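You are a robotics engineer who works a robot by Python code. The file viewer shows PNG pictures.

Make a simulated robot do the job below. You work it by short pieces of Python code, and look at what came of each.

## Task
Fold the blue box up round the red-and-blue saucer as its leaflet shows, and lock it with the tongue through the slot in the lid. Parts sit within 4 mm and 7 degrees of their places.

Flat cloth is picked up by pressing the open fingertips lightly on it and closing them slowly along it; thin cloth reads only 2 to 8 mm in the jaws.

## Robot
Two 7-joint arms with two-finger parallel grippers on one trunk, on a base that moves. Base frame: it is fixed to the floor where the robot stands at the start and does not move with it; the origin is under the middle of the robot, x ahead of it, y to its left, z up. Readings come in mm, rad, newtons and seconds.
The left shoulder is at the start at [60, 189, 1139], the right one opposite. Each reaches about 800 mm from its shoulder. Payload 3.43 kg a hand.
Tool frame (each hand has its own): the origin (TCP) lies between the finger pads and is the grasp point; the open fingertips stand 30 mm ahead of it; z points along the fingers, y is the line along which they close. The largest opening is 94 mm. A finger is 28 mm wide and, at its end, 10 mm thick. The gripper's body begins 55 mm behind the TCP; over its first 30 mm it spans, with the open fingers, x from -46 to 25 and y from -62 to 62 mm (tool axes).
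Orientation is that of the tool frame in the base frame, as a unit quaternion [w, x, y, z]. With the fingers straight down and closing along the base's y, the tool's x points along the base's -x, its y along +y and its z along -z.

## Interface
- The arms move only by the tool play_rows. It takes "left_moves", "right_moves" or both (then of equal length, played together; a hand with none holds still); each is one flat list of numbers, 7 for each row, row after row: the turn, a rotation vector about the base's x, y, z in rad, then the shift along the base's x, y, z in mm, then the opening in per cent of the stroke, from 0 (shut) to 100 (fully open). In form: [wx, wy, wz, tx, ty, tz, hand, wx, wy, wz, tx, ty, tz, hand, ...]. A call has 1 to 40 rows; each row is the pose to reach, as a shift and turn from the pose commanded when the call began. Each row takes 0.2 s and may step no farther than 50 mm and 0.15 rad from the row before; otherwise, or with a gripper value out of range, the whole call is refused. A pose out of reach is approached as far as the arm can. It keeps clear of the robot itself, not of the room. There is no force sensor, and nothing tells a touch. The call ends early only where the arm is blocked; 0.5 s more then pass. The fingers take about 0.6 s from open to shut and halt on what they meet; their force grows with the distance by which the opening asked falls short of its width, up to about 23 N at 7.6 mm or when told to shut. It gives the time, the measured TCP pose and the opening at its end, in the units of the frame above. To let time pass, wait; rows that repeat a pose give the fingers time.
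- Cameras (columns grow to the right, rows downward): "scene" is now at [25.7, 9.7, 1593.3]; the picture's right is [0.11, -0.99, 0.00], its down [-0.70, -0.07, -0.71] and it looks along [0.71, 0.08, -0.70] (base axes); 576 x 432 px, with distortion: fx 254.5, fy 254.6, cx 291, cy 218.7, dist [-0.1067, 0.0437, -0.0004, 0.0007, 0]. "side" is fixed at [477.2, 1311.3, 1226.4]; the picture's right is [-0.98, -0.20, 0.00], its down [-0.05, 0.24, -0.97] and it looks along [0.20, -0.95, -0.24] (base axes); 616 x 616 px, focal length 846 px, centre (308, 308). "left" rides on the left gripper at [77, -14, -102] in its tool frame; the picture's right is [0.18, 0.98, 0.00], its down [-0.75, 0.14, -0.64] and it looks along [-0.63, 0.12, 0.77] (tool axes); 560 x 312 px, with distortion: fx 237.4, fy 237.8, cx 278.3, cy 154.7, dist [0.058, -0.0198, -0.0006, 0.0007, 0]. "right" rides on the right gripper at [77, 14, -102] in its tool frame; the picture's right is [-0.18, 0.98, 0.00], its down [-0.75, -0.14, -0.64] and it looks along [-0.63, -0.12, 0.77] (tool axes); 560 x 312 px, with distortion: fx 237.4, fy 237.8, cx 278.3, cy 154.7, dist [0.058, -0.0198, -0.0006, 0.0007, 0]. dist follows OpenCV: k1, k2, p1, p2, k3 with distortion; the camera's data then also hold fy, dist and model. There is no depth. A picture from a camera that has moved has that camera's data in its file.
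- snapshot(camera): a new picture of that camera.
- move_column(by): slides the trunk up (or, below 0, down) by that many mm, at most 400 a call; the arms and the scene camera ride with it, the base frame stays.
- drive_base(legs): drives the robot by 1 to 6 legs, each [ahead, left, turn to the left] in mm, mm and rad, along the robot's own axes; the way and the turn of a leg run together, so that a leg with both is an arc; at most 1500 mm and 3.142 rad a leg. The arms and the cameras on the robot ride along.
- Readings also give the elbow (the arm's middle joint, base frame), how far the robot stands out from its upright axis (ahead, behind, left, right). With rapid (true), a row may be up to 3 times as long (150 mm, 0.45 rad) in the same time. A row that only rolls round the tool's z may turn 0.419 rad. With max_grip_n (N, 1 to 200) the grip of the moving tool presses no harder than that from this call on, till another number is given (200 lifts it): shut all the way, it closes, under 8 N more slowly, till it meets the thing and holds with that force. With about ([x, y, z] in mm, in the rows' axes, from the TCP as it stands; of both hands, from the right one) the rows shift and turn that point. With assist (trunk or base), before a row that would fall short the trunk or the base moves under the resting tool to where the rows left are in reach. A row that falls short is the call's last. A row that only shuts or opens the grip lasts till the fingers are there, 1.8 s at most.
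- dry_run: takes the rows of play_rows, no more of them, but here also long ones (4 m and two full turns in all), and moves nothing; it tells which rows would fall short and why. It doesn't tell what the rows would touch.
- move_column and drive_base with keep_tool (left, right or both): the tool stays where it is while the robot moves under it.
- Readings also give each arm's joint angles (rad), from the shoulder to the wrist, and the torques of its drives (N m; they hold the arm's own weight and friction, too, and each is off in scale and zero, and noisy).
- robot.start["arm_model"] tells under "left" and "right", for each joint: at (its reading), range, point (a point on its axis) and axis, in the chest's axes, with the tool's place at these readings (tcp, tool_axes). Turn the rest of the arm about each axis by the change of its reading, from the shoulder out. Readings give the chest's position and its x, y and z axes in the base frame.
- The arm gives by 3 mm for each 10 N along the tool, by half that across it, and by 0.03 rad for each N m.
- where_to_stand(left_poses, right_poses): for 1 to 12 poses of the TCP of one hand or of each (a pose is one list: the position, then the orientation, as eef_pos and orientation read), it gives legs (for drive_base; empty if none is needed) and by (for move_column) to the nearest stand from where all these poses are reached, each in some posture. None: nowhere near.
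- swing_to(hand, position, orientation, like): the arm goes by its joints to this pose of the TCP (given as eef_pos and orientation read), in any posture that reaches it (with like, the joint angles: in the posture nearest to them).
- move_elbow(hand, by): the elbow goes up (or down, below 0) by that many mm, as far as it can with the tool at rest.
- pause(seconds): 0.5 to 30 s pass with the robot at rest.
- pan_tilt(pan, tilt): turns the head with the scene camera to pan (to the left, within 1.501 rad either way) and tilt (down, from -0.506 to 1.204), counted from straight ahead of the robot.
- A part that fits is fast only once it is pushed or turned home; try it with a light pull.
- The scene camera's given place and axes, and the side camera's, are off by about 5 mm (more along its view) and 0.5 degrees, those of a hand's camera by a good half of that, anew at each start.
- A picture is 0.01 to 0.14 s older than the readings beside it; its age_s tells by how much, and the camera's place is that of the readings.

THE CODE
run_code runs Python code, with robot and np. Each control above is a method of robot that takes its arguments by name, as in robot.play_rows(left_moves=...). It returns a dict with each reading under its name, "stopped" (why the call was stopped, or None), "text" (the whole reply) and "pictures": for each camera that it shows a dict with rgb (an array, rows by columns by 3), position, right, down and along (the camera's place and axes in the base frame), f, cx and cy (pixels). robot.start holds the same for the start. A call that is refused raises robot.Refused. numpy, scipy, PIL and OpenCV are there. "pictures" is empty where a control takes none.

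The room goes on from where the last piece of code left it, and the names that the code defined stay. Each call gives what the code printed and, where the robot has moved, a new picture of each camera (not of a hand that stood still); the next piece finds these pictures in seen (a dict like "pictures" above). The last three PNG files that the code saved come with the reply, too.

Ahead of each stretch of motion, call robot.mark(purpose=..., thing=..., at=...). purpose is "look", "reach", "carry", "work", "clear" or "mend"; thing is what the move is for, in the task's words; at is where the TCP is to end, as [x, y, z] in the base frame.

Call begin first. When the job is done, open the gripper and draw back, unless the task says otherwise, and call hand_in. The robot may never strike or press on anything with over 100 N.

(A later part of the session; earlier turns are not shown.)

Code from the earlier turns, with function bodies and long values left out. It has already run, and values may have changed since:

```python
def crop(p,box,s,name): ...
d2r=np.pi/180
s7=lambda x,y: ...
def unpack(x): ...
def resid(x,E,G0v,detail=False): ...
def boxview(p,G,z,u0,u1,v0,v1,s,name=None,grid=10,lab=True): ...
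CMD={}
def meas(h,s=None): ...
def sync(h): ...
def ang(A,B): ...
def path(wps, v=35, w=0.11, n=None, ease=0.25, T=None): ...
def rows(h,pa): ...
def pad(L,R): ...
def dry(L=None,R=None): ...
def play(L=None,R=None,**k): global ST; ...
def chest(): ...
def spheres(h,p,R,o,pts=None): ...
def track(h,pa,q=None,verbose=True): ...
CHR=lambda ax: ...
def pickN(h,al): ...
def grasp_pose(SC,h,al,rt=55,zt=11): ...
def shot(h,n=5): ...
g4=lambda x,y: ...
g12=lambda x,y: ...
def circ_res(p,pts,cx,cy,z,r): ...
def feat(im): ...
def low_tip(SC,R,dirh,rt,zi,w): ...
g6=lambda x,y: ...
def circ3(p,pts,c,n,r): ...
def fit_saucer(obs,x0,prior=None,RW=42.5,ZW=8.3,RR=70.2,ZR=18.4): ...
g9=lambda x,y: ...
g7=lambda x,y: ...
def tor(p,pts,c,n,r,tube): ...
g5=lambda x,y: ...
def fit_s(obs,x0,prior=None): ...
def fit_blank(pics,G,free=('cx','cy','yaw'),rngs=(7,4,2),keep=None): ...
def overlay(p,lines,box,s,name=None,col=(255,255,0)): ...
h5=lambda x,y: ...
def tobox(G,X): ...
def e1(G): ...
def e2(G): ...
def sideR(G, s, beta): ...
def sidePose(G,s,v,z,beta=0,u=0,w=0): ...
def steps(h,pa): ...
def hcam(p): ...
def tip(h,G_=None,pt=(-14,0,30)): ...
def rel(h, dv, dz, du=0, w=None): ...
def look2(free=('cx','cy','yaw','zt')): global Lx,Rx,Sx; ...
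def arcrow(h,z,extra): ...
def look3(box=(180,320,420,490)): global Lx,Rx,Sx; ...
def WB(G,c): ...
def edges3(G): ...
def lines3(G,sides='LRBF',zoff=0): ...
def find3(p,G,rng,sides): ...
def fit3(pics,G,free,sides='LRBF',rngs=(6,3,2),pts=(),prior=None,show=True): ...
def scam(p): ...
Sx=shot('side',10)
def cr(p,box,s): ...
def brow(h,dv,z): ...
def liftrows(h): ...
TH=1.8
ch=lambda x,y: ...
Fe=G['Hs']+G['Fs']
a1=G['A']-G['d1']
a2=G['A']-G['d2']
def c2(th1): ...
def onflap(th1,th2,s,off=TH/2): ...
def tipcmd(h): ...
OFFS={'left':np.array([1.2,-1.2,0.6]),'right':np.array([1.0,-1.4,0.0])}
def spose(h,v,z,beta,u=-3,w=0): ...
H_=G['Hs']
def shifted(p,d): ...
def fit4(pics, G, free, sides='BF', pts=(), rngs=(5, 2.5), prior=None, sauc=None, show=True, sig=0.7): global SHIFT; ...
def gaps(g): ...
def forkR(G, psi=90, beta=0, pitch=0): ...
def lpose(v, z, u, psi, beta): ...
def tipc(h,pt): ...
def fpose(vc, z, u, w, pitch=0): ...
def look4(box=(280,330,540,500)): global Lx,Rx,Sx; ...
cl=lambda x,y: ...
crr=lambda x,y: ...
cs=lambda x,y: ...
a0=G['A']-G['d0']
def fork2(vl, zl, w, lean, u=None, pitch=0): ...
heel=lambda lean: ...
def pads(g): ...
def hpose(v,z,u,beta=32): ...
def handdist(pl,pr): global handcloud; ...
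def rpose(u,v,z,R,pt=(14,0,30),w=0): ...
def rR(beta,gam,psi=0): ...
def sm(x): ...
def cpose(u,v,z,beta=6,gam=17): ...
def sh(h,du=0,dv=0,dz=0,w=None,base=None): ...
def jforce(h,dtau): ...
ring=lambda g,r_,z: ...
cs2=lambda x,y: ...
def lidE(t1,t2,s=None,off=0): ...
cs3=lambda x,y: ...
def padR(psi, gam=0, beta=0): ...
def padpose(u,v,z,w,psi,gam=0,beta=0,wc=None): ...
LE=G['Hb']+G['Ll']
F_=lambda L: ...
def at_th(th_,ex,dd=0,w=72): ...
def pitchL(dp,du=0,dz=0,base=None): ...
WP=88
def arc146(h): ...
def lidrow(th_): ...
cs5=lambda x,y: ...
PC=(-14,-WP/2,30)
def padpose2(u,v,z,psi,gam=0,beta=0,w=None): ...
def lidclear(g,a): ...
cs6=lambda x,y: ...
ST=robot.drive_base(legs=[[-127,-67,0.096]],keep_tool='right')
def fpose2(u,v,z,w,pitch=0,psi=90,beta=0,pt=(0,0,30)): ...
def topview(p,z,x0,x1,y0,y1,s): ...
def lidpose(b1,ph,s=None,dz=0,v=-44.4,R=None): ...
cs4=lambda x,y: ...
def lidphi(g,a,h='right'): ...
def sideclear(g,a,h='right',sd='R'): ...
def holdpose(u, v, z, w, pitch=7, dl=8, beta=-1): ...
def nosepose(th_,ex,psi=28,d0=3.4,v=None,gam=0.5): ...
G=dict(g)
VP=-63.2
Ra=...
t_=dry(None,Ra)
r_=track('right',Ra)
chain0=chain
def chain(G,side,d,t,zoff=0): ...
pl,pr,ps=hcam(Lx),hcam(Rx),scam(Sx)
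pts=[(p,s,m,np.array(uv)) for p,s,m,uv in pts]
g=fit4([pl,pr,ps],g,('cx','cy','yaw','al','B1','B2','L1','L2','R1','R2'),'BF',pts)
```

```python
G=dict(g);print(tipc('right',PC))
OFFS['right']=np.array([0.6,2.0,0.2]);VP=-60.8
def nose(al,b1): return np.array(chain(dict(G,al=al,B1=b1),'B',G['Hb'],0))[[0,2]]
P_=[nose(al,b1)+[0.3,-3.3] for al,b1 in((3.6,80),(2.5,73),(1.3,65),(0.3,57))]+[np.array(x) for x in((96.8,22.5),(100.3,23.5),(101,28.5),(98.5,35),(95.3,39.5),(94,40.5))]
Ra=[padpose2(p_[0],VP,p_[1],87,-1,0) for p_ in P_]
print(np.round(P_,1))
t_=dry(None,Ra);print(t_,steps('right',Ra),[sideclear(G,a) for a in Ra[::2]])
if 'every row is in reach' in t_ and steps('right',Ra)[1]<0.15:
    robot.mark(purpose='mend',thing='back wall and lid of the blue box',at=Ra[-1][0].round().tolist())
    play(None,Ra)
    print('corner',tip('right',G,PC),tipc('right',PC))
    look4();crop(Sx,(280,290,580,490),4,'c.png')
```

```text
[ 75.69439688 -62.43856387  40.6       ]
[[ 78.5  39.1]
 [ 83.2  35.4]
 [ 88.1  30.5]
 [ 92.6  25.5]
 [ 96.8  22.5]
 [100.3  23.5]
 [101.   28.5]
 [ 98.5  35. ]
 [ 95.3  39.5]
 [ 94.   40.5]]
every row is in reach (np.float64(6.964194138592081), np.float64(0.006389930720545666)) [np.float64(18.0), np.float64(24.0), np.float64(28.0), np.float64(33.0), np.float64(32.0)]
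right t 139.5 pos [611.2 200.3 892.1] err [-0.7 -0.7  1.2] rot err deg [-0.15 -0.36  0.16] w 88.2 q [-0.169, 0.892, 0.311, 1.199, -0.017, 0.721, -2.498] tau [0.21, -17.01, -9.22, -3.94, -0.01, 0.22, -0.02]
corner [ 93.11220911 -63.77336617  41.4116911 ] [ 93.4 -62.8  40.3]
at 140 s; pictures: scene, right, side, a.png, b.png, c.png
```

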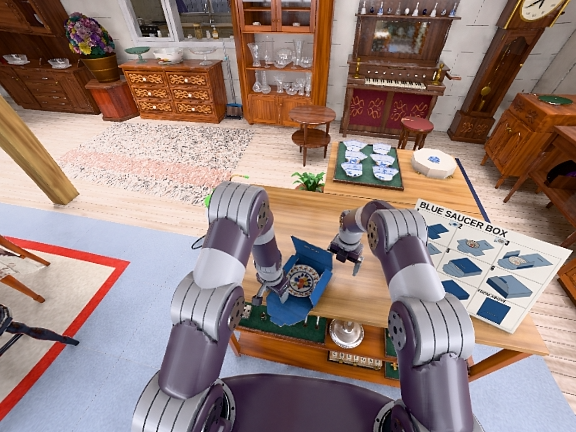

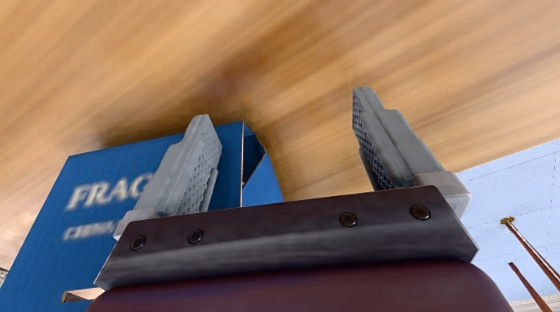

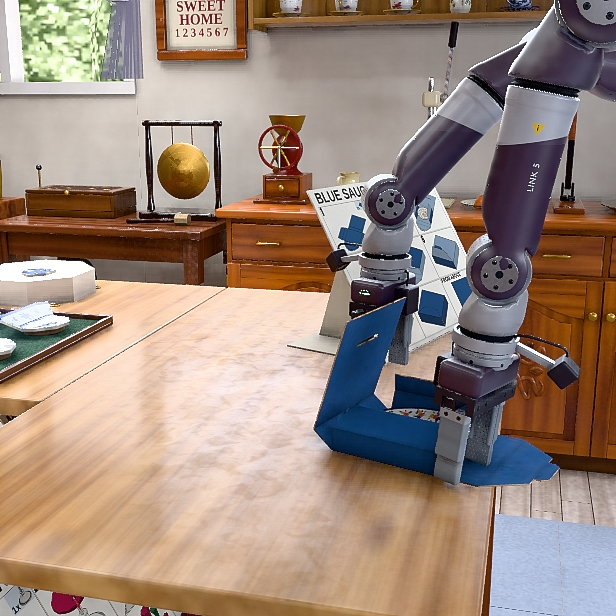

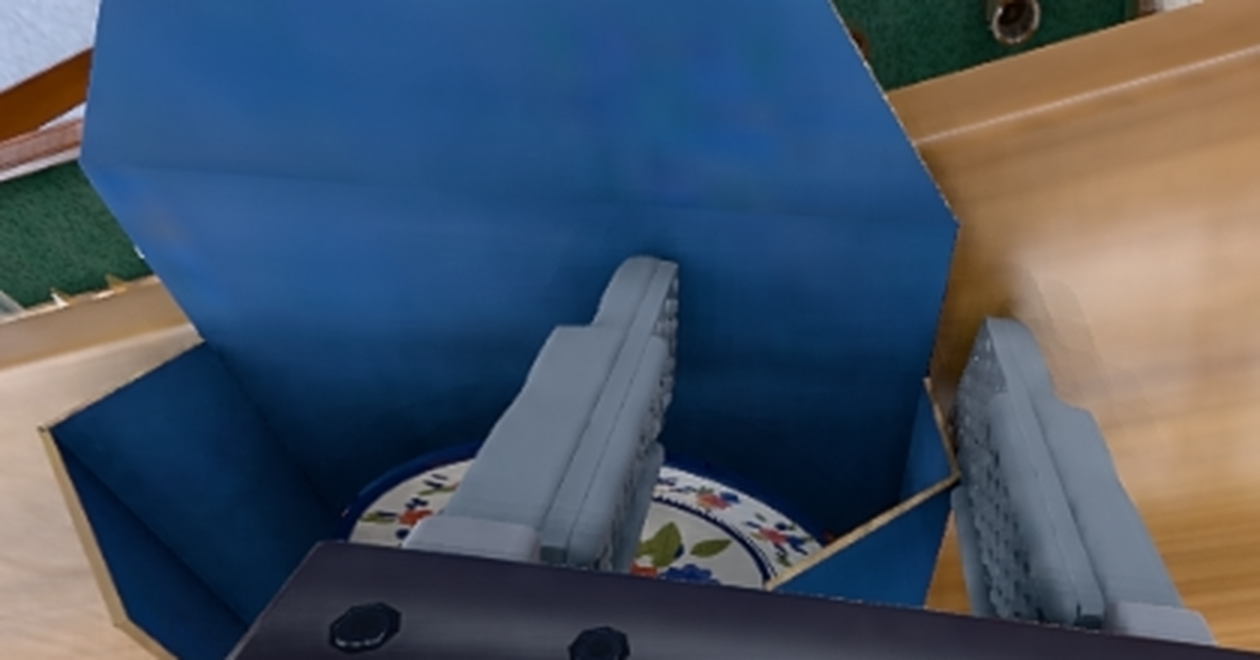

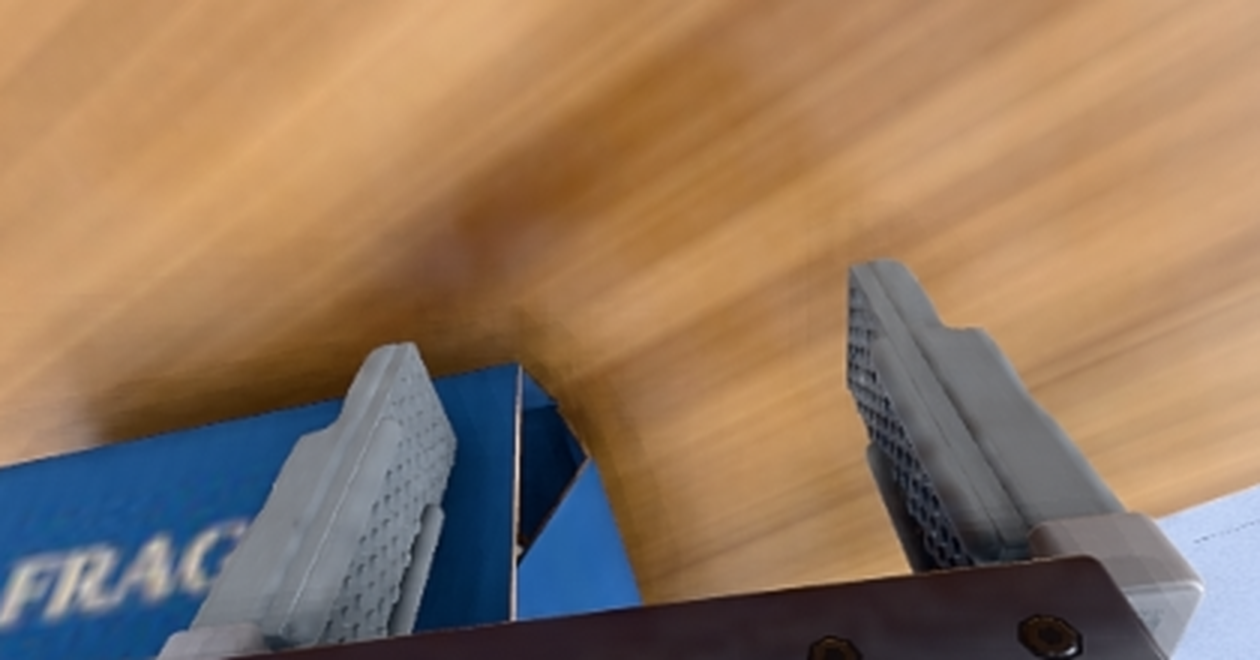

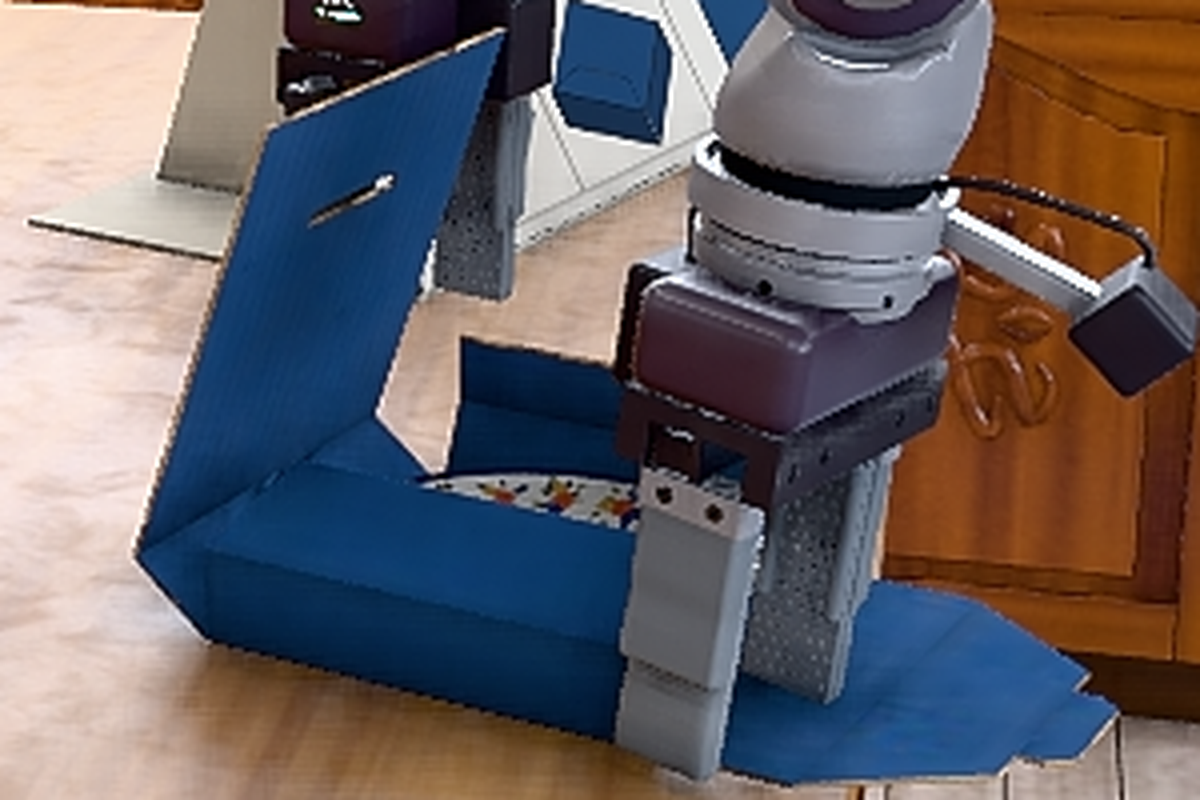

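```python
pl,pr,ps=hcam(Lx),hcam(Rx),scam(Sx)
pts=[(ps,'R',(Fe,a2),cs4(462,337)),(ps,'B',(G['Hb'],G['Wb']),cs4(136,555)),(ps,'B',(LE,-G['Wb']),cs4(503,28)),(ps,'B',(LE,G['Wb']),cs4(271,127)),(ps,'B',(0.01,G['Wb']),cs4(208,640)),(ps,'B',(G['Hb'],-G['Wb']),cs4(377,413)),
     (pr,'R',(H_,a1),crr(588,458)),(pr,'B',(G['Hb'],-G['Wb']),crr(520,365)),(pr,'R',(0.01,a0),crr(557,402)),
     (pl,'R',(H_,-a1),cl(42,428)),(pl,'R',(Fe,-a2),cl(118,622)),(pl,'L',(H_,-a1),cl(954,476)),(pl,'L',(Fe,-a2),cl(765,588))]
pts=[(p,s,m,np.array(uv)) for p,s,m,uv in pts]
g=dict(G,B1=40,B2=68,al=0)
g=fit4([pl,pr,ps],g,('cx','cy','yaw','B1','B2','L1','L2','R1','R2'),'BF',pts)
for s in 'LR': print(s,np.round(chain(g,s,H_,a1),1),np.round(chain(g,s,Fe,a2),1))
pc=tobox(g,meas('right')[0]+SHIFT['right']+meas('right')[1]@np.array(PC))
print(np.round(chain(g,'B',g['Hb'],0),1),tipc('right',PC),tip('right',g,PC),pc)
def lidcoord(g,p):
    H0=lidE(g['B1'],g['B2'],0);ph=(g['B1']+g['B2'])*d2r;d=np.array([p[0],p[2]])-H0;return round(d@[np.cos(ph),np.sin(ph)],1),round(d@[np.sin(ph),-np.cos(ph)],1)
print('finger s, off',lidcoord(g,pc),'lidphi',lidphi(g,CMD['right']))
overlay(ps,lines3(g),(280,290,580,490),4,'c.png')
```

```text
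cx=551.5±0.3 cy=338.1±0.6 yaw=-0.3636±0.002 B1=38.7±0.7 B2=69.5±0.7 L1=83.8±0.6 L2=68.5±1.0 R1=66.1±0.8 R2=62.7±1.0 [19, 29, 95] rms 0.5 shifts [-0.9 -1.4  1.1  0.7  0.6  1.6  0.   0.   0.2]
point residuals [(0.1, -0.5), (-0.2, 0.1), (1.1, 0.3), (0.1, 0.7), (-0.4, -1.0), (-0.8, 0.3), (0.6, -0.6), (-1.1, -0.3), (-1.1, 1.2), (0.3, 0.4), (0.1, -0.0), (-0.1, 0.9), (0.1, -0.0)]
L [73.  77.9 30.8] [61.1 42.5 49.4]
R [ 73.  -86.8  28.4] [ 61.1 -61.8  59.6]
[100.1   0.   21.1] [ 93.4 -62.8  40.3] [ 93.65657463 -62.97883528  41.4116911 ] [ 94.13230301 -62.14297836  42.98491594]
finger s, off (np.float64(22.7), np.float64(1.2)) lidphi (108, 20, -62)
at 140 s; pictures: c.png
```

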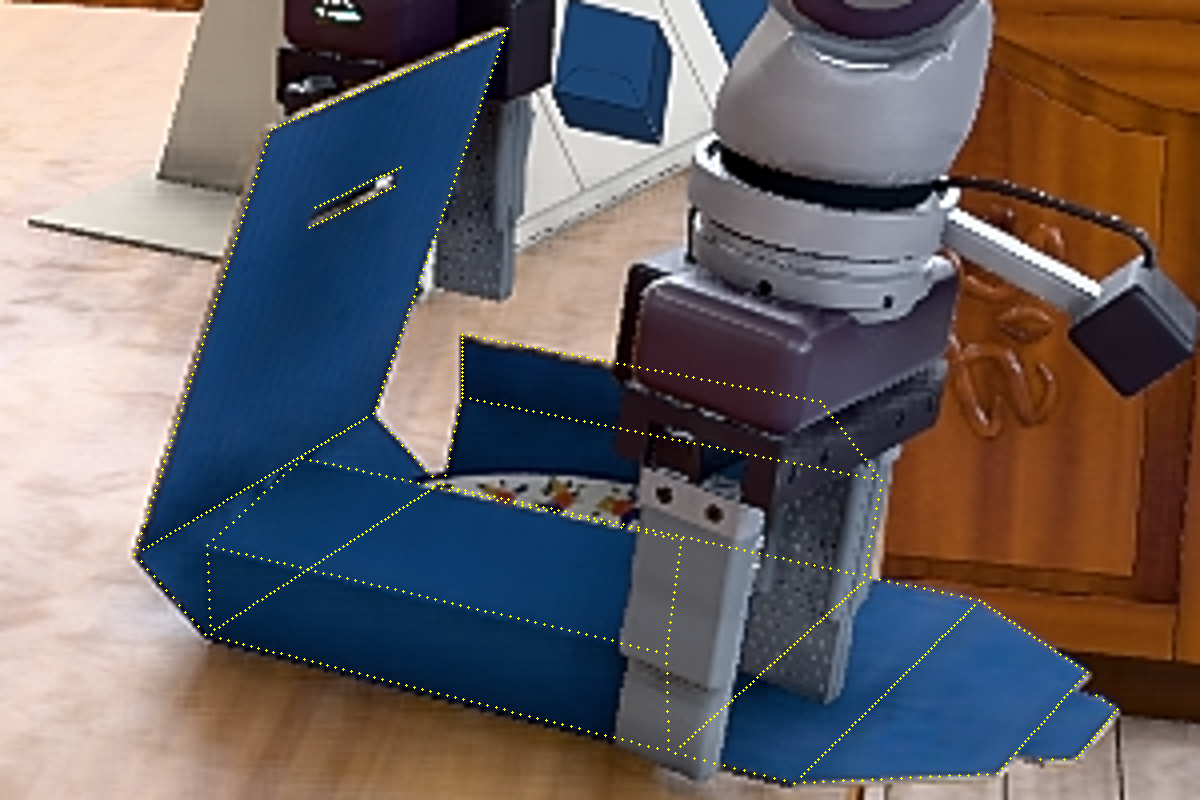

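```python
G=dict(g);OFFS['right']=np.array([0.5,0.3,1.6]);VP=-62.5;S_=21.8
def closepose(b1,ph,d,s=None,gam=-1,beta=0):
    E=lidE(b1,ph-b1,S_ if s is None else s,TH/2-d);return padpose2(E[0],VP,E[1],87,gam,beta)
print(tipc('right',PC),tobox(G,closepose(38.7,108.2,0)[0]+closepose(38.7,108.2,0)[1]@np.array(PC)))
Ra=[closepose(*x) for x in((39.5,112,0.1),(41,119,0.3),(43,127,0.6),(45.5,135,1.0),(48.5,142,1.7),(52,148.5,2.3),(55.5,154,2.7),(58.5,158,3),(60,160,3))]
t_=dry(None,Ra);print(t_,steps('right',Ra),[sideclear(G,a) for a in Ra[::2]])
if 'every row is in reach' in t_ and steps('right',Ra)[1]<0.15:
    robot.mark(purpose='work',thing='back wall and lid of the blue box',at=Ra[-1][0].round().tolist())
    play(None,Ra)
    print('corner',tip('right',G,PC),tipc('right',PC))
    look4();crop(Sx,(280,290,580,490),4,'c.png')
```

```text
[ 93.942241   -62.00484348  40.3       ] [ 93.64410986 -62.8         40.46465061]
every row is in reach (np.float64(3.79562574976333), np.float64(0.0021819468015958675)) [np.float64(27.0), np.float64(21.0), np.float64(15.0), np.float64(9.0), np.float64(7.0)]
right t 141.6 pos [590.6 210.9 886.5] err [2.1 1.8 3.2] rot err deg [ 0.21 -0.32 -0.29] w 88.3 q [-0.195, 0.836, 0.358, 1.281, -0.014, 0.644, -2.464] tau [-0.93, -14.43, -6.84, -1.93, 0.03, 0.79, -0.2]
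corner [ 70.99886273 -60.11305637  36.10032391] [ 69.34609189 -62.8         32.7259696 ]
at 142 s; pictures: scene, right, side, a.png, b.png, c.png
```

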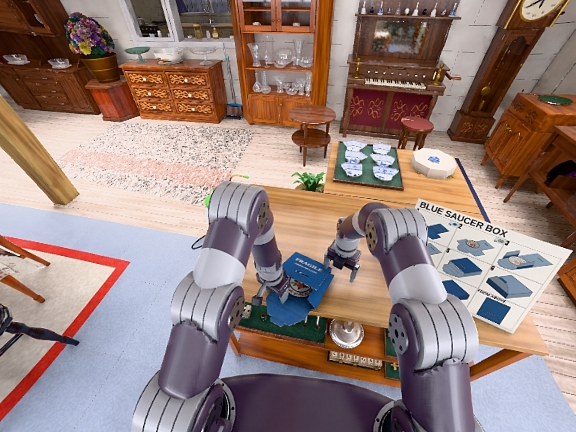

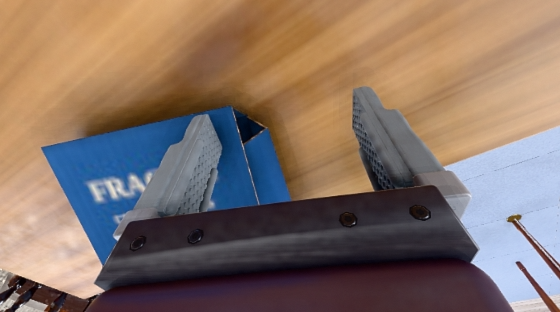

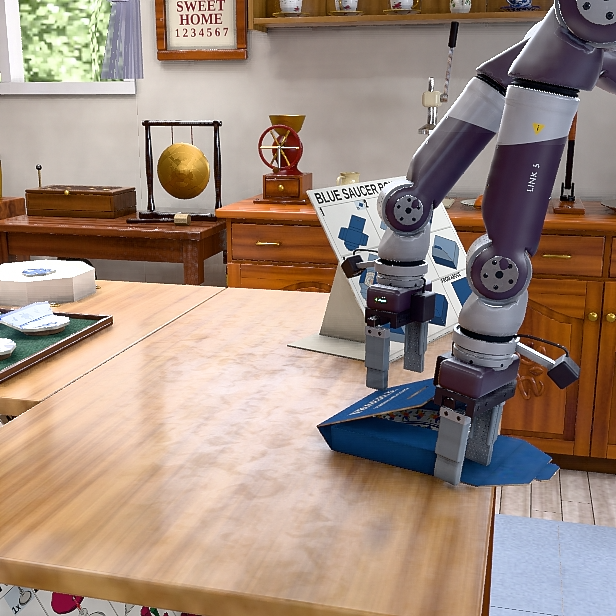

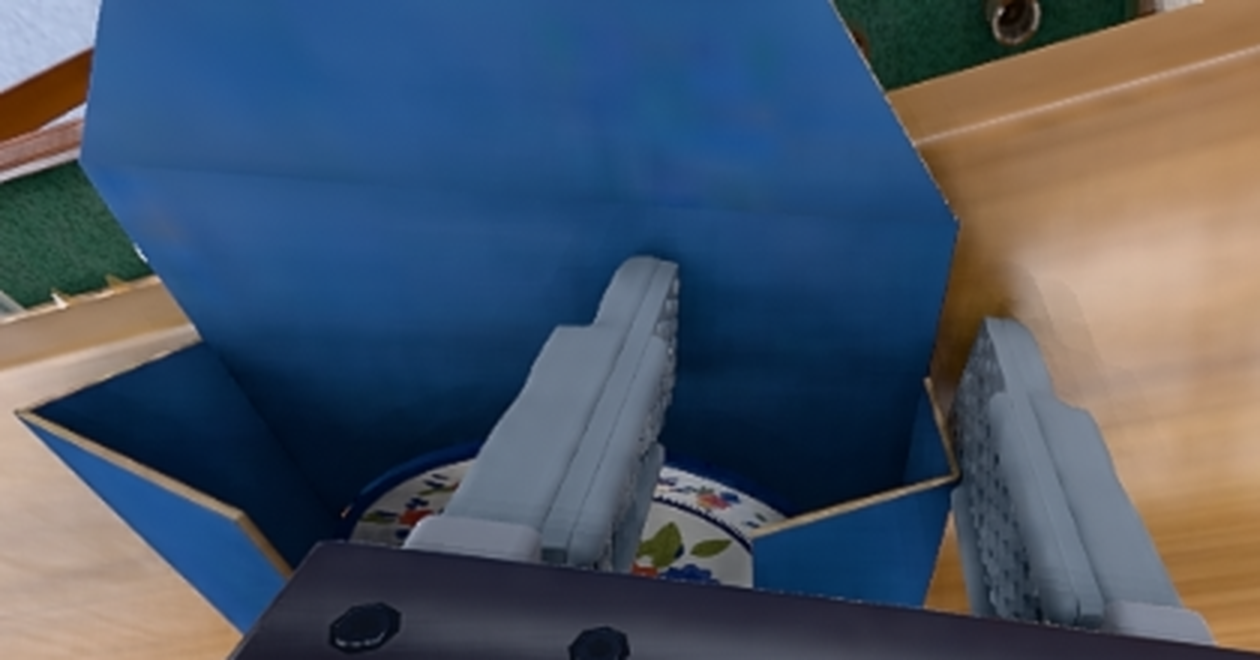

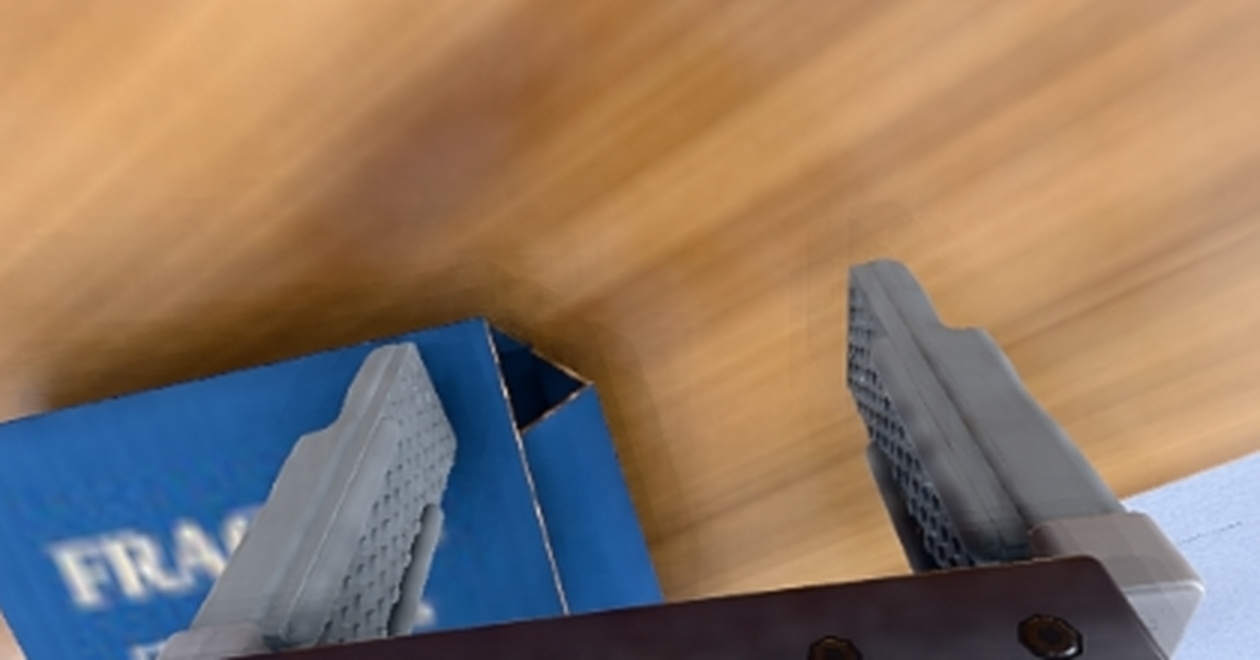

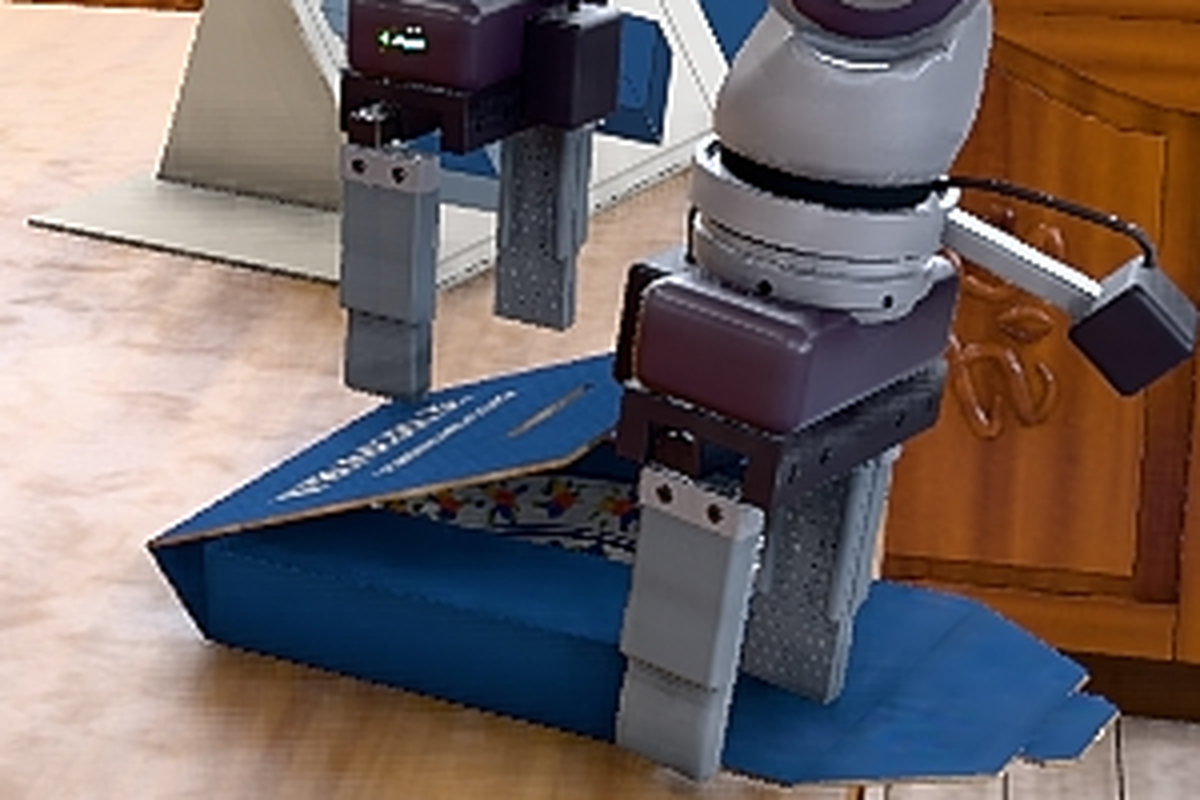

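```python
pl,pr,ps=hcam(Lx),hcam(Rx),scam(Sx)
pts=[(ps,'B',(G['Hb'],G['Wb']),cs4(149,545)),(ps,'B',(LE,G['Wb']),cs4(570,460)),(ps,'B',(0.01,G['Wb']),cs4(208,640)),
     (pr,'R',(H_,a1),crr(591,383)),(pr,'B',(G['Hb'],-G['Wb']),crr(485,319)),(pr,'B',(G['Hb'],G['Wb']),(41.5,146.5)),
     (pl,'R',(H_,-a1),cl(18,412)),(pl,'R',(Fe,-a2),cl(241,517)),(pl,'L',(H_,-a1),cl(954,477)),(pl,'L',(Fe,-a2),cl(754,535))]
pts=[(p,s,m,np.array(uv)) for p,s,m,uv in pts]
g=dict(G,B1=50,B2=110,R1=55,R2=108,L2=90)
g=fit4([pl,pr,ps],g,('cx','cy','yaw','B1','B2','L1','L2','R1','R2'),'BF',pts)
for s in 'LR': print(s,np.round(chain(g,s,H_,a1),1),np.round(chain(g,s,Fe,a2),1))
pc=tobox(g,meas('right')[0]+SHIFT['right']+meas('right')[1]@np.array(PC))
print(np.round(chain(g,'B',g['Hb'],0),1),lidE(g['B1'],g['B2']),tipc('right',PC),tip('right',g,PC),pc)
print('finger s, off',lidcoord(g,pc),lidcoord(g,tip('right',g,PC)))
overlay(ps,lines3(g),(280,290,580,490),4,'c.png')
overlay(shifted(pr,SHIFT['right']),lines3(g),(30,60,330,220),4,'b.png')
```

```text
cx=551.7±0.4 cy=339.2±0.5 yaw=-0.3645±0.003 B1=50.3±0.8 B2=108.1±0.8 L1=83.1±0.8 L2=87.8±1.1 R1=51.3±0.9 R2=110.4±1.1 [18, 25, 59] rms 0.49 shifts [-0.6 -0.3  0.9 -0.  -0.8  0.8  0.1  0.1 -0.1]
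point residuals [(-0.6, -0.2), (-1.2, -0.2), (-0.7, -0.9), (0.3, 0.1), (-0.2, 0.1), (-0.1, 1.1), (0.9, 0.2), (-0.2, -0.2), (1.0, 1.0), (-0.8, 0.1)]
L [73.  78.2 30.8] [61.1 38.8 37.1]
R [ 73.  -93.4  24.4] [ 61.1 -55.5  36.9]
[95.5  0.  25.7] [-40.05547046  79.58051157] [ 69.34609189 -62.8         32.7259696 ] [ 71.23412704 -61.13752394  36.10032391] [ 71.47044816 -61.85354569  36.91524401]
finger s, off (np.float64(26.5), np.float64(1.5)) (np.float64(26.4), np.float64(0.7))
at 142 s; pictures: c.png, b.png
```

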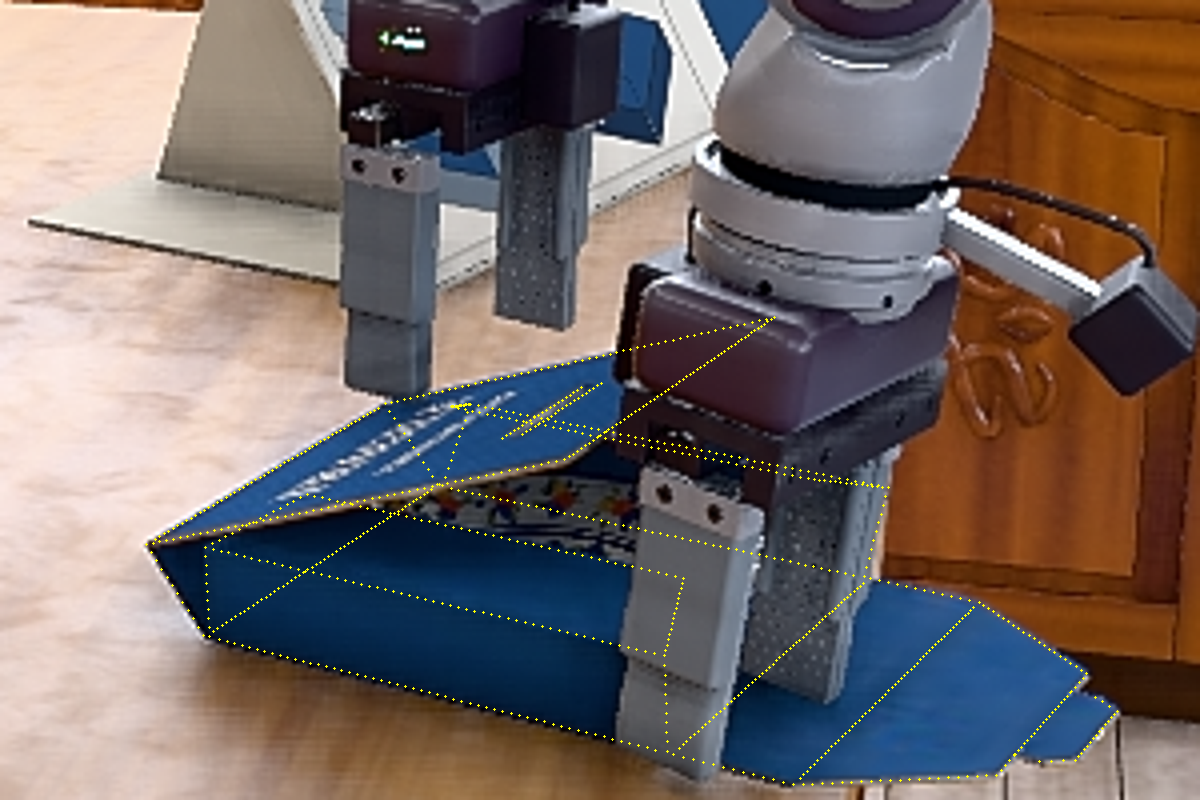

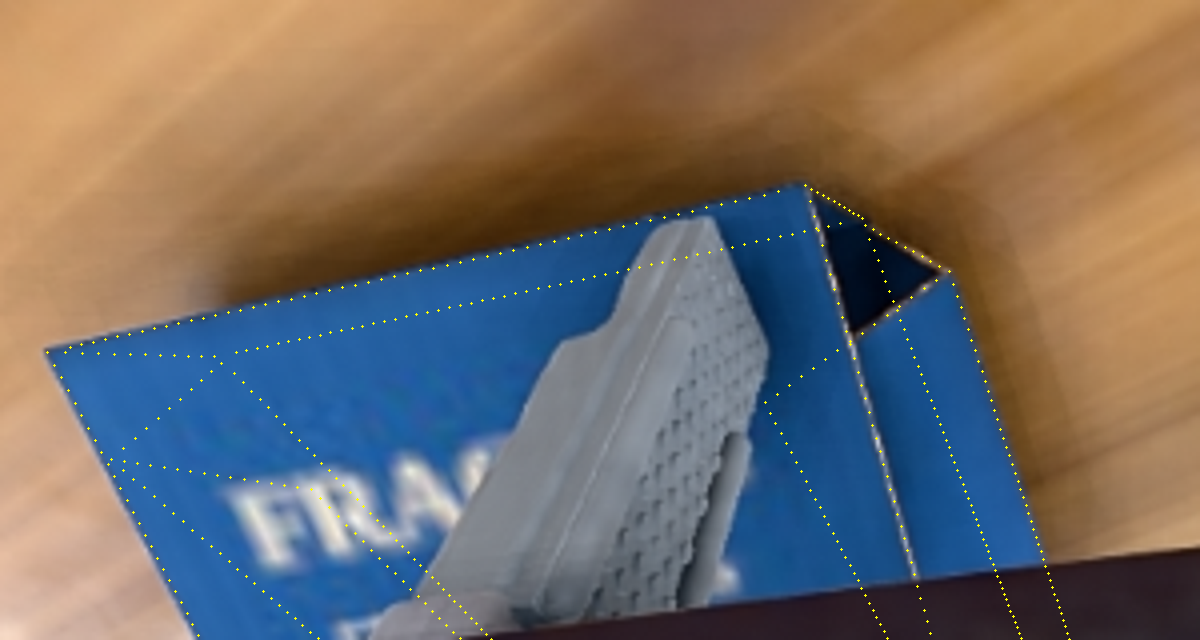

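```python
G=dict(g);OFFS['right']=np.array([0.6,0.3,1.4]);S_=26.3
print(tipc('right',PC),tobox(G,closepose(50.3,158.4,2.6)[0]+closepose(50.3,158.4,2.6)[1]@np.array(PC)))
VP=tipc('right',PC)[1]+0.3
Ra=[closepose(b1,ph,d,s,gm) for b1,ph,d,s,gm in((51,160.5,2.9,26.3,2),(53,164,3.3,26.3,6),(57,167.5,3.9,26.4,9.5),(62.5,170.5,4.4,26.6,9.5),(68.5,173.3,4.6,26.9,6.7),(74.5,175.8,4.6,27.2,4.2),(80.5,177.9,4.6,27.5,2),(85.5,179.3,4.6,27.7,0.5),(88,180,4.6,27.8,-0.3))]
t_=dry(None,Ra);print(t_,steps('right',Ra),[sideclear(G,a) for a in Ra[::2]],handdist([CMD['left']],Ra))
r_=track('right',Ra,verbose=False);print([q[0][5].round(2) for q in r_])
if 'every row is in reach' in t_ and steps('right',Ra)[1]<0.15:
    robot.mark(purpose='work',thing='back wall and lid of the blue box',at=Ra[-1][0].round().tolist())
    play(None,Ra)
    print('corner',tip('right',G,PC),tipc('right',PC))
    look4();crop(Sx,(280,290,580,490),4,'c.png')
```

```text
[ 69.58392988 -63.82604897  32.7259696 ] [ 69.84819992 -62.8         32.42659886]
every row is in reach (np.float64(4.829905786064526), np.float64(0.06981317007977318)) [np.float64(6.0), np.float64(2.0), np.float64(1.0), np.float64(1.0), np.float64(1.0)] [135. 139. 142. 139. 133. 127. 121. 117. 115.]
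[np.float64(0.72), np.float64(0.82), np.float64(0.9), np.float64(0.89), np.float64(0.81), np.float64(0.73), np.float64(0.67), np.float64(0.63), np.float64(0.6)]
right t 143.9 pos [572.2 217.1 885.1] err [3.9 0.3 6.6] rot err deg [ 1.1  -1.1  -0.93] w 88.1 q [-0.213, 0.78, 0.398, 1.353, 0.019, 0.581, -2.463] tau [-1.77, -9.04, -2.85, 1.14, -0.06, 1.76, -0.39]
corner [ 52.2222146  -61.19937193  35.63993956] [ 47.64264178 -63.82604897  28.04647056]
at 144 s; pictures: scene, right, side, a.png, b.png, c.png
```

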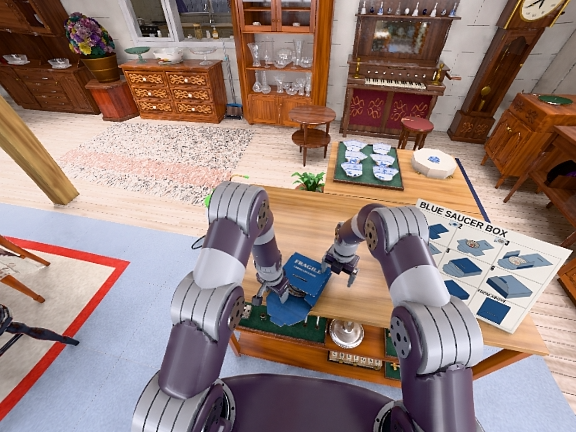

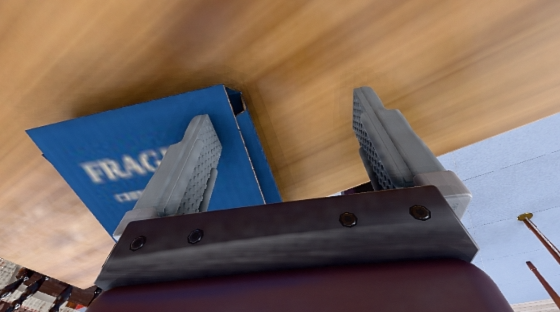

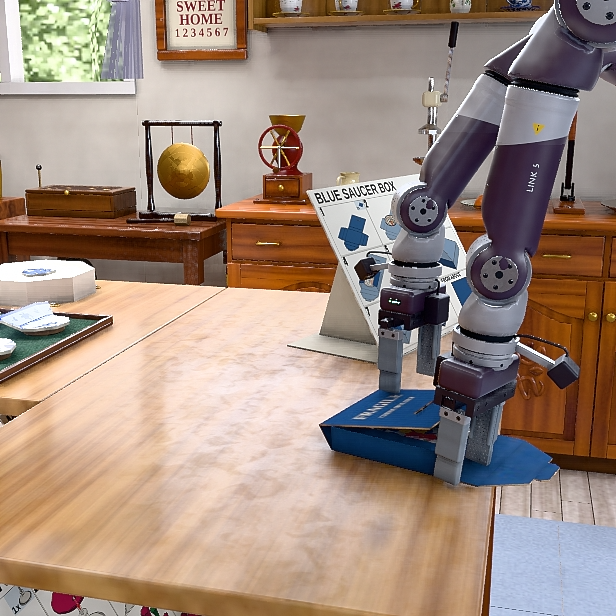

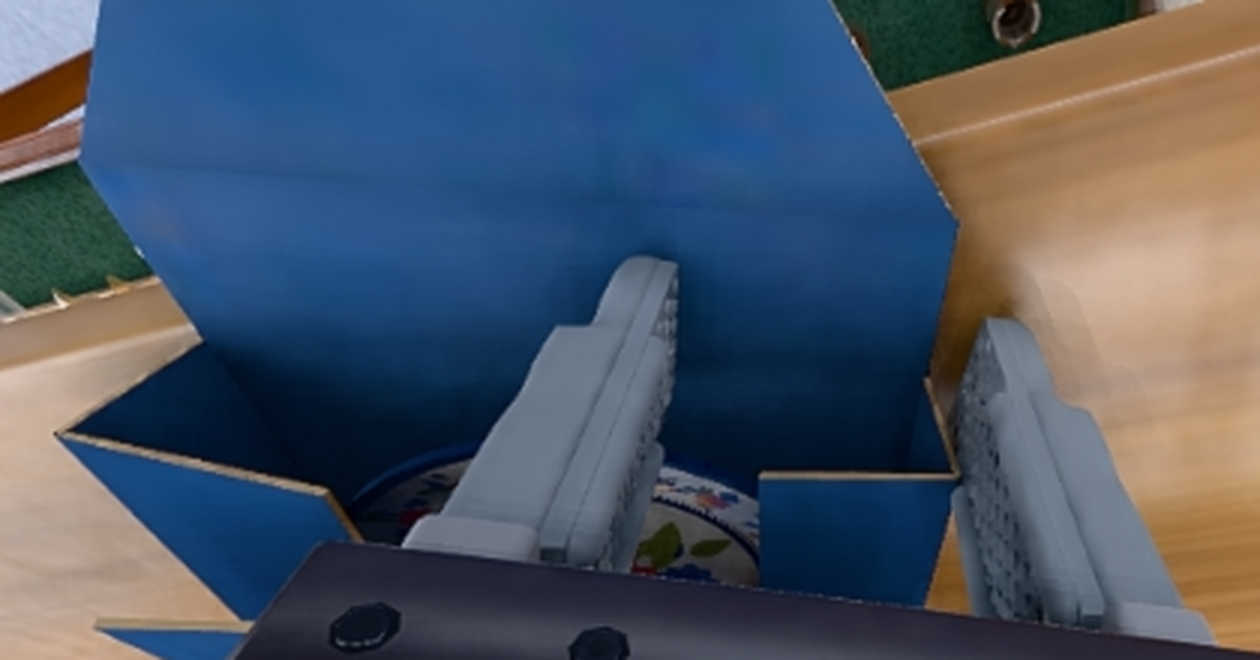

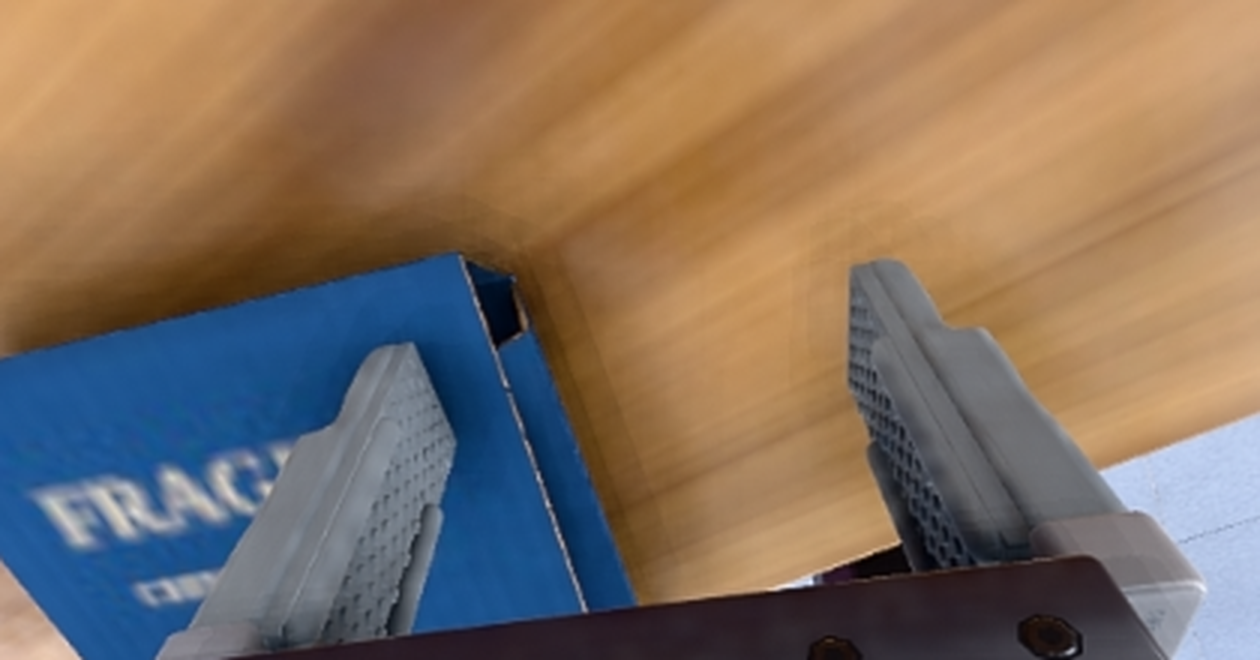

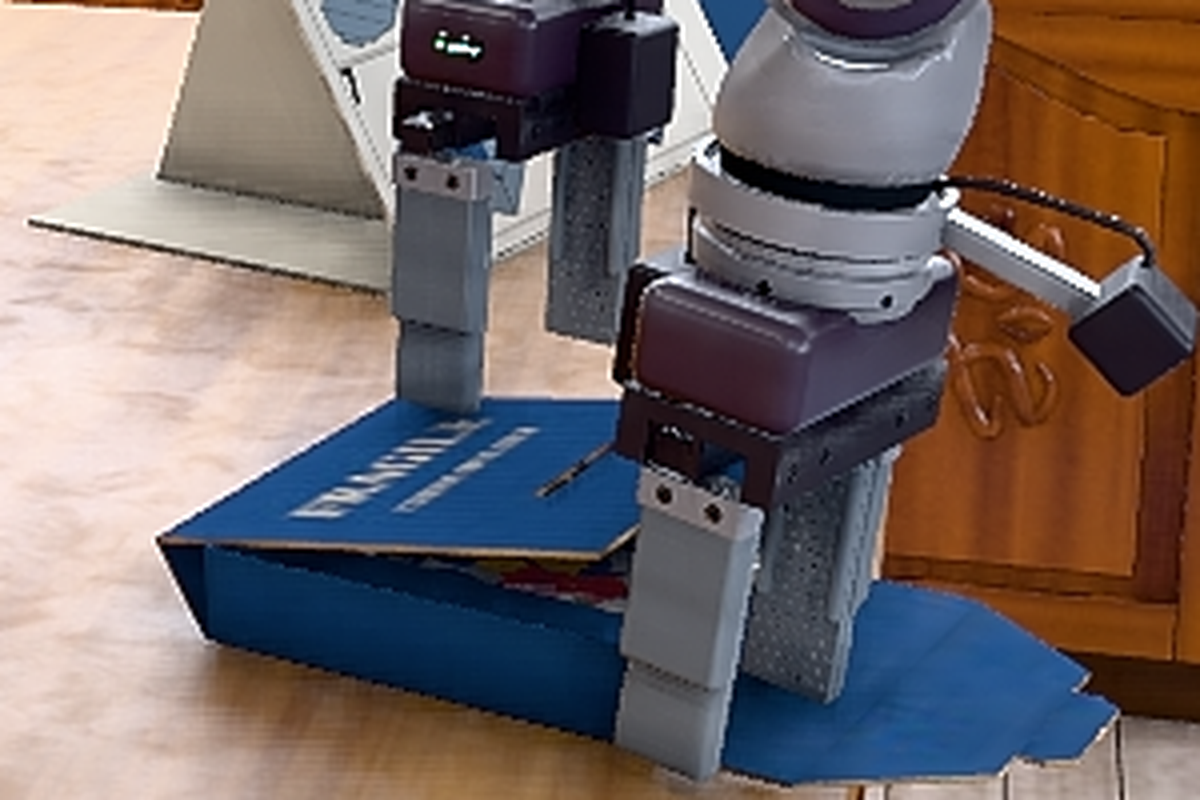

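```python
pl,pr,ps=hcam(Lx),hcam(Rx),scam(Sx)
pts=[(ps,'B',(G['Hb'],G['Wb']),cs4(159,538)),(ps,'B',(LE,G['Wb']),cs4(602,556)),(ps,'B',(0.01,G['Wb']),cs4(208,640)),
     (pr,'R',(H_,a1),crr(527,329)),(pr,'B',(G['Hb'],-G['Wb']),crr(460,253)),(pr,'B',(G['Hb'],G['Wb']),(25.5,130)),(pl,'B',(LE,-G['Wb']),cl(95,625)),
     (pl,'R',(H_,-a1),cl(57,434)),(pl,'R',(Fe,-a2),cl(326,492)),(pl,'L',(H_,-a1),cl(954,477)),(pl,'L',(Fe,-a2),cl(760,475))]
pts=[(p,s,m,np.array(uv)) for p,s,m,uv in pts]
g=dict(G,B1=58,B2=110,R1=70,R2=104,L2=100)
g=fit4([pl,pr,ps],g,('cx','cy','yaw','B1','B2','L1','L2','R1','R2'),'BF',pts)
for s in 'LR': print(s,np.round(chain(g,s,H_,a1),1),np.round(chain(g,s,Fe,a2),1))
pc=tobox(g,meas('right')[0]+SHIFT['right']+meas('right')[1]@np.array(PC))
print(np.round(chain(g,'B',g['Hb'],0),1),lidE(g['B1'],g['B2']),tipc('right',PC),tip('right',g,PC),pc,lidcoord(g,pc))
G=dict(g)
print([j['range'] for j in robot.start['arm_model']['right']['joints']] if 'joints' in robot.start['arm_model']['right'] else robot.start['arm_model']['right'])
print([l for l in ST['text'].split('\n') if 'allow' in l])
def hold2(u,v,z,psi,b=0,p=0): return rpose(u,v,z,padR(psi,-b,p),PC,WP)
PP=(-14,WP/2,30)
for a in(hold2(68,16,34,108,-2),hold2(68,16,34,108,11),hold2(48,16,30,108,6)):
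    print(tobox(G,a[0]+a[1]@np.array(PP)).round(1),tobox(G,a[0]+a[1]@np.array([14,-WP/2,30])).round(1))
    r_=track('right',[a],verbose=False);print(r_[0][0].round(2),r_[0][1],r_[0][2],handdist([CMD['left']],[a]))
```

```text
cx=551.6±0.4 cy=338.7±0.5 yaw=-0.3647±0.002 B1=57.0±0.6 B2=112.4±0.6 L1=83.6±0.7 L2=110.9±0.9 R1=72.6±0.6 R2=106.3±1.0 [25, 26, 62] rms 0.57 shifts [-0.8 -0.8  0.9  0.1 -0.2  1.8  0.1  0.1 -0. ]
point residuals [(-0.7, 0.2), (-0.7, -1.1), (-0.5, -1.0), (0.4, 0.7), (-0.9, 0.1), (0.3, 0.8), (-0.1, 0.4), (0.3, 0.2), (-0.1, -0.1), (0.2, 1.2), (-0.2, -0.1)]
L [73.  78.  30.8] [61.1 39.3 20.7]
R [ 73.  -83.6  29.6] [ 61.1 -43.7  30.3]
[92.5  0.  27.9] [-50.90487111  54.77338545] [ 47.64264178 -63.82604897  28.04647056] [ 52.18795071 -60.64271229  35.63993956] [ 52.36146983 -60.75086113  37.42721766] (np.float64(41.2), np.float64(1.9))
{'at': [-0.39689, 0.05847, 0.17226, 2.05966, -0.00017, 0.85102, 0.39671], 'range': [[-2.25147, 2.25147], [-0.31416, 2.70526], [-0.45379, 1.65806], [0.03491, 2.56563], [-2.86234, 2.86234], [-2.00713, 0.95993], [-3.00197, 3.00197]], 'point': [[58.8, -189.4, -99.6], [58.7, -189.4, 0.4], [67.1, -185.9, 158.9], [131.6, -158.9, 305.6], [212.7, -124.9, 274.7], [340.4, -71.4, 153.6], [340.5, -71.4, 83.6]], 'axis': [[0.0011, 0.0005, -1.0], [-0.3865, 0.9223, 0.0001], [-0.3865, 0.9223, 0.0001], [-0.3865, 0.9223, 0.0001], [0.6943, 0.291, -0.6582], [-0.3866, 0.9223, 0.0], [0.0011, 0.0005, -1.0]], 'slides': [False, False, False, False, False, False, False], 'tcp': [340.7, -71.3, -51.4], 'tool_axes': [[-1.0, -0.0001, -0.0011], [-0.0001, 1.0, 0.0005], [0.0011, 0.0005, -1.0]]}
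["right joints allow a turn about the tool's z of: [5.411, -0.524]"]
[ 94.6 -67.9  35.7] [94.  24.4 32.6]
[-0.32  1.14  0.16  0.92 -0.04  0.94 -2.69] 0.0010830850975768731 185.19162120147345 [101.]
[ 94.1 -66.5  15.8] [94.  24.4 32.6]
[-0.23  1.07  0.25  0.99  0.26  0.78 -2.99] 0.0007519281487218861 179.52222385983316 [113.]
[ 74.4 -67.5  19.4] [74.  24.4 28.6]
[-0.29  1.03  0.26  1.05  0.14  0.76 -2.85] 0.0006118611614004418 187.65795752334498 [89.]
at 144 s; pictures: none, as the robot has not moved
```

```python
OFFS['right']=np.array([0.6,0.3,1.4])
Ra=[hold2(u,v,z,ps_,b) for u,v,z,ps_,b in((52,-62,33,88,-1),(56.5,-56,36,90,-1.5),(60,-45,36.5,92,-1.5),(62,-32,36,95,-1.5),(64,-18,35.5,98,-1.5),(66,-5,35,101,-1),(68,6.5,34.3,103,-0.5),(70.5,14,33.4,104.5,0),(72.5,17.5,32.7,105,0.7),(73.5,18,32.4,105,1.5))]
t_=dry(None,Ra);print(t_,steps('right',Ra),handdist([CMD['left']],Ra))
r_=track('right',Ra,verbose=False);print([q[0][5:].round(2) for q in r_])
if 'every row is in reach' in t_ and steps('right',Ra)[1]<0.15:
    robot.mark(purpose='mend',thing='lid and back wall of the blue box',at=Ra[-1][0].round().tolist())
    play(None,Ra)
    print('corner',tip('right',G,PC),tipc('right',PC),'other',tip('right',G,PP))
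    look4();crop(Sx,(280,290,580,490),4,'c.png')
```

```text
every row is in reach (np.float64(15.560160158553566), np.float64(0.05308195299489846)) [117. 117. 114. 110. 107. 104. 102. 103. 105. 106.]
[array([ 0.65, -2.45]), array([ 0.69, -2.47]), array([ 0.73, -2.5 ]), array([ 0.76, -2.53]), array([ 0.81, -2.57]), array([ 0.84, -2.62]), array([ 0.87, -2.65]), array([ 0.9 , -2.68]), array([ 0.9, -2.7]), array([ 0.9 , -2.71])]
right t 146.2 pos [635.4 283.2 882.7] err [ 0.1 -0.1  2.5] rot err deg [0.58 0.27 0.4 ] w 87.5 q [-0.291, 1.121, 0.183, 0.929, 0.042, 0.895, -2.728] tau [-0.31, -16.65, -7.64, -3.35, 0.08, -0.33, 0.04]
corner [72.50826844 17.73252659 33.97272516] [72.9 17.7 31. ] other [ 95.84303547 -67.05893336  30.82678055]
at 146 s; pictures: scene, right, side, a.png, b.png, c.png
```

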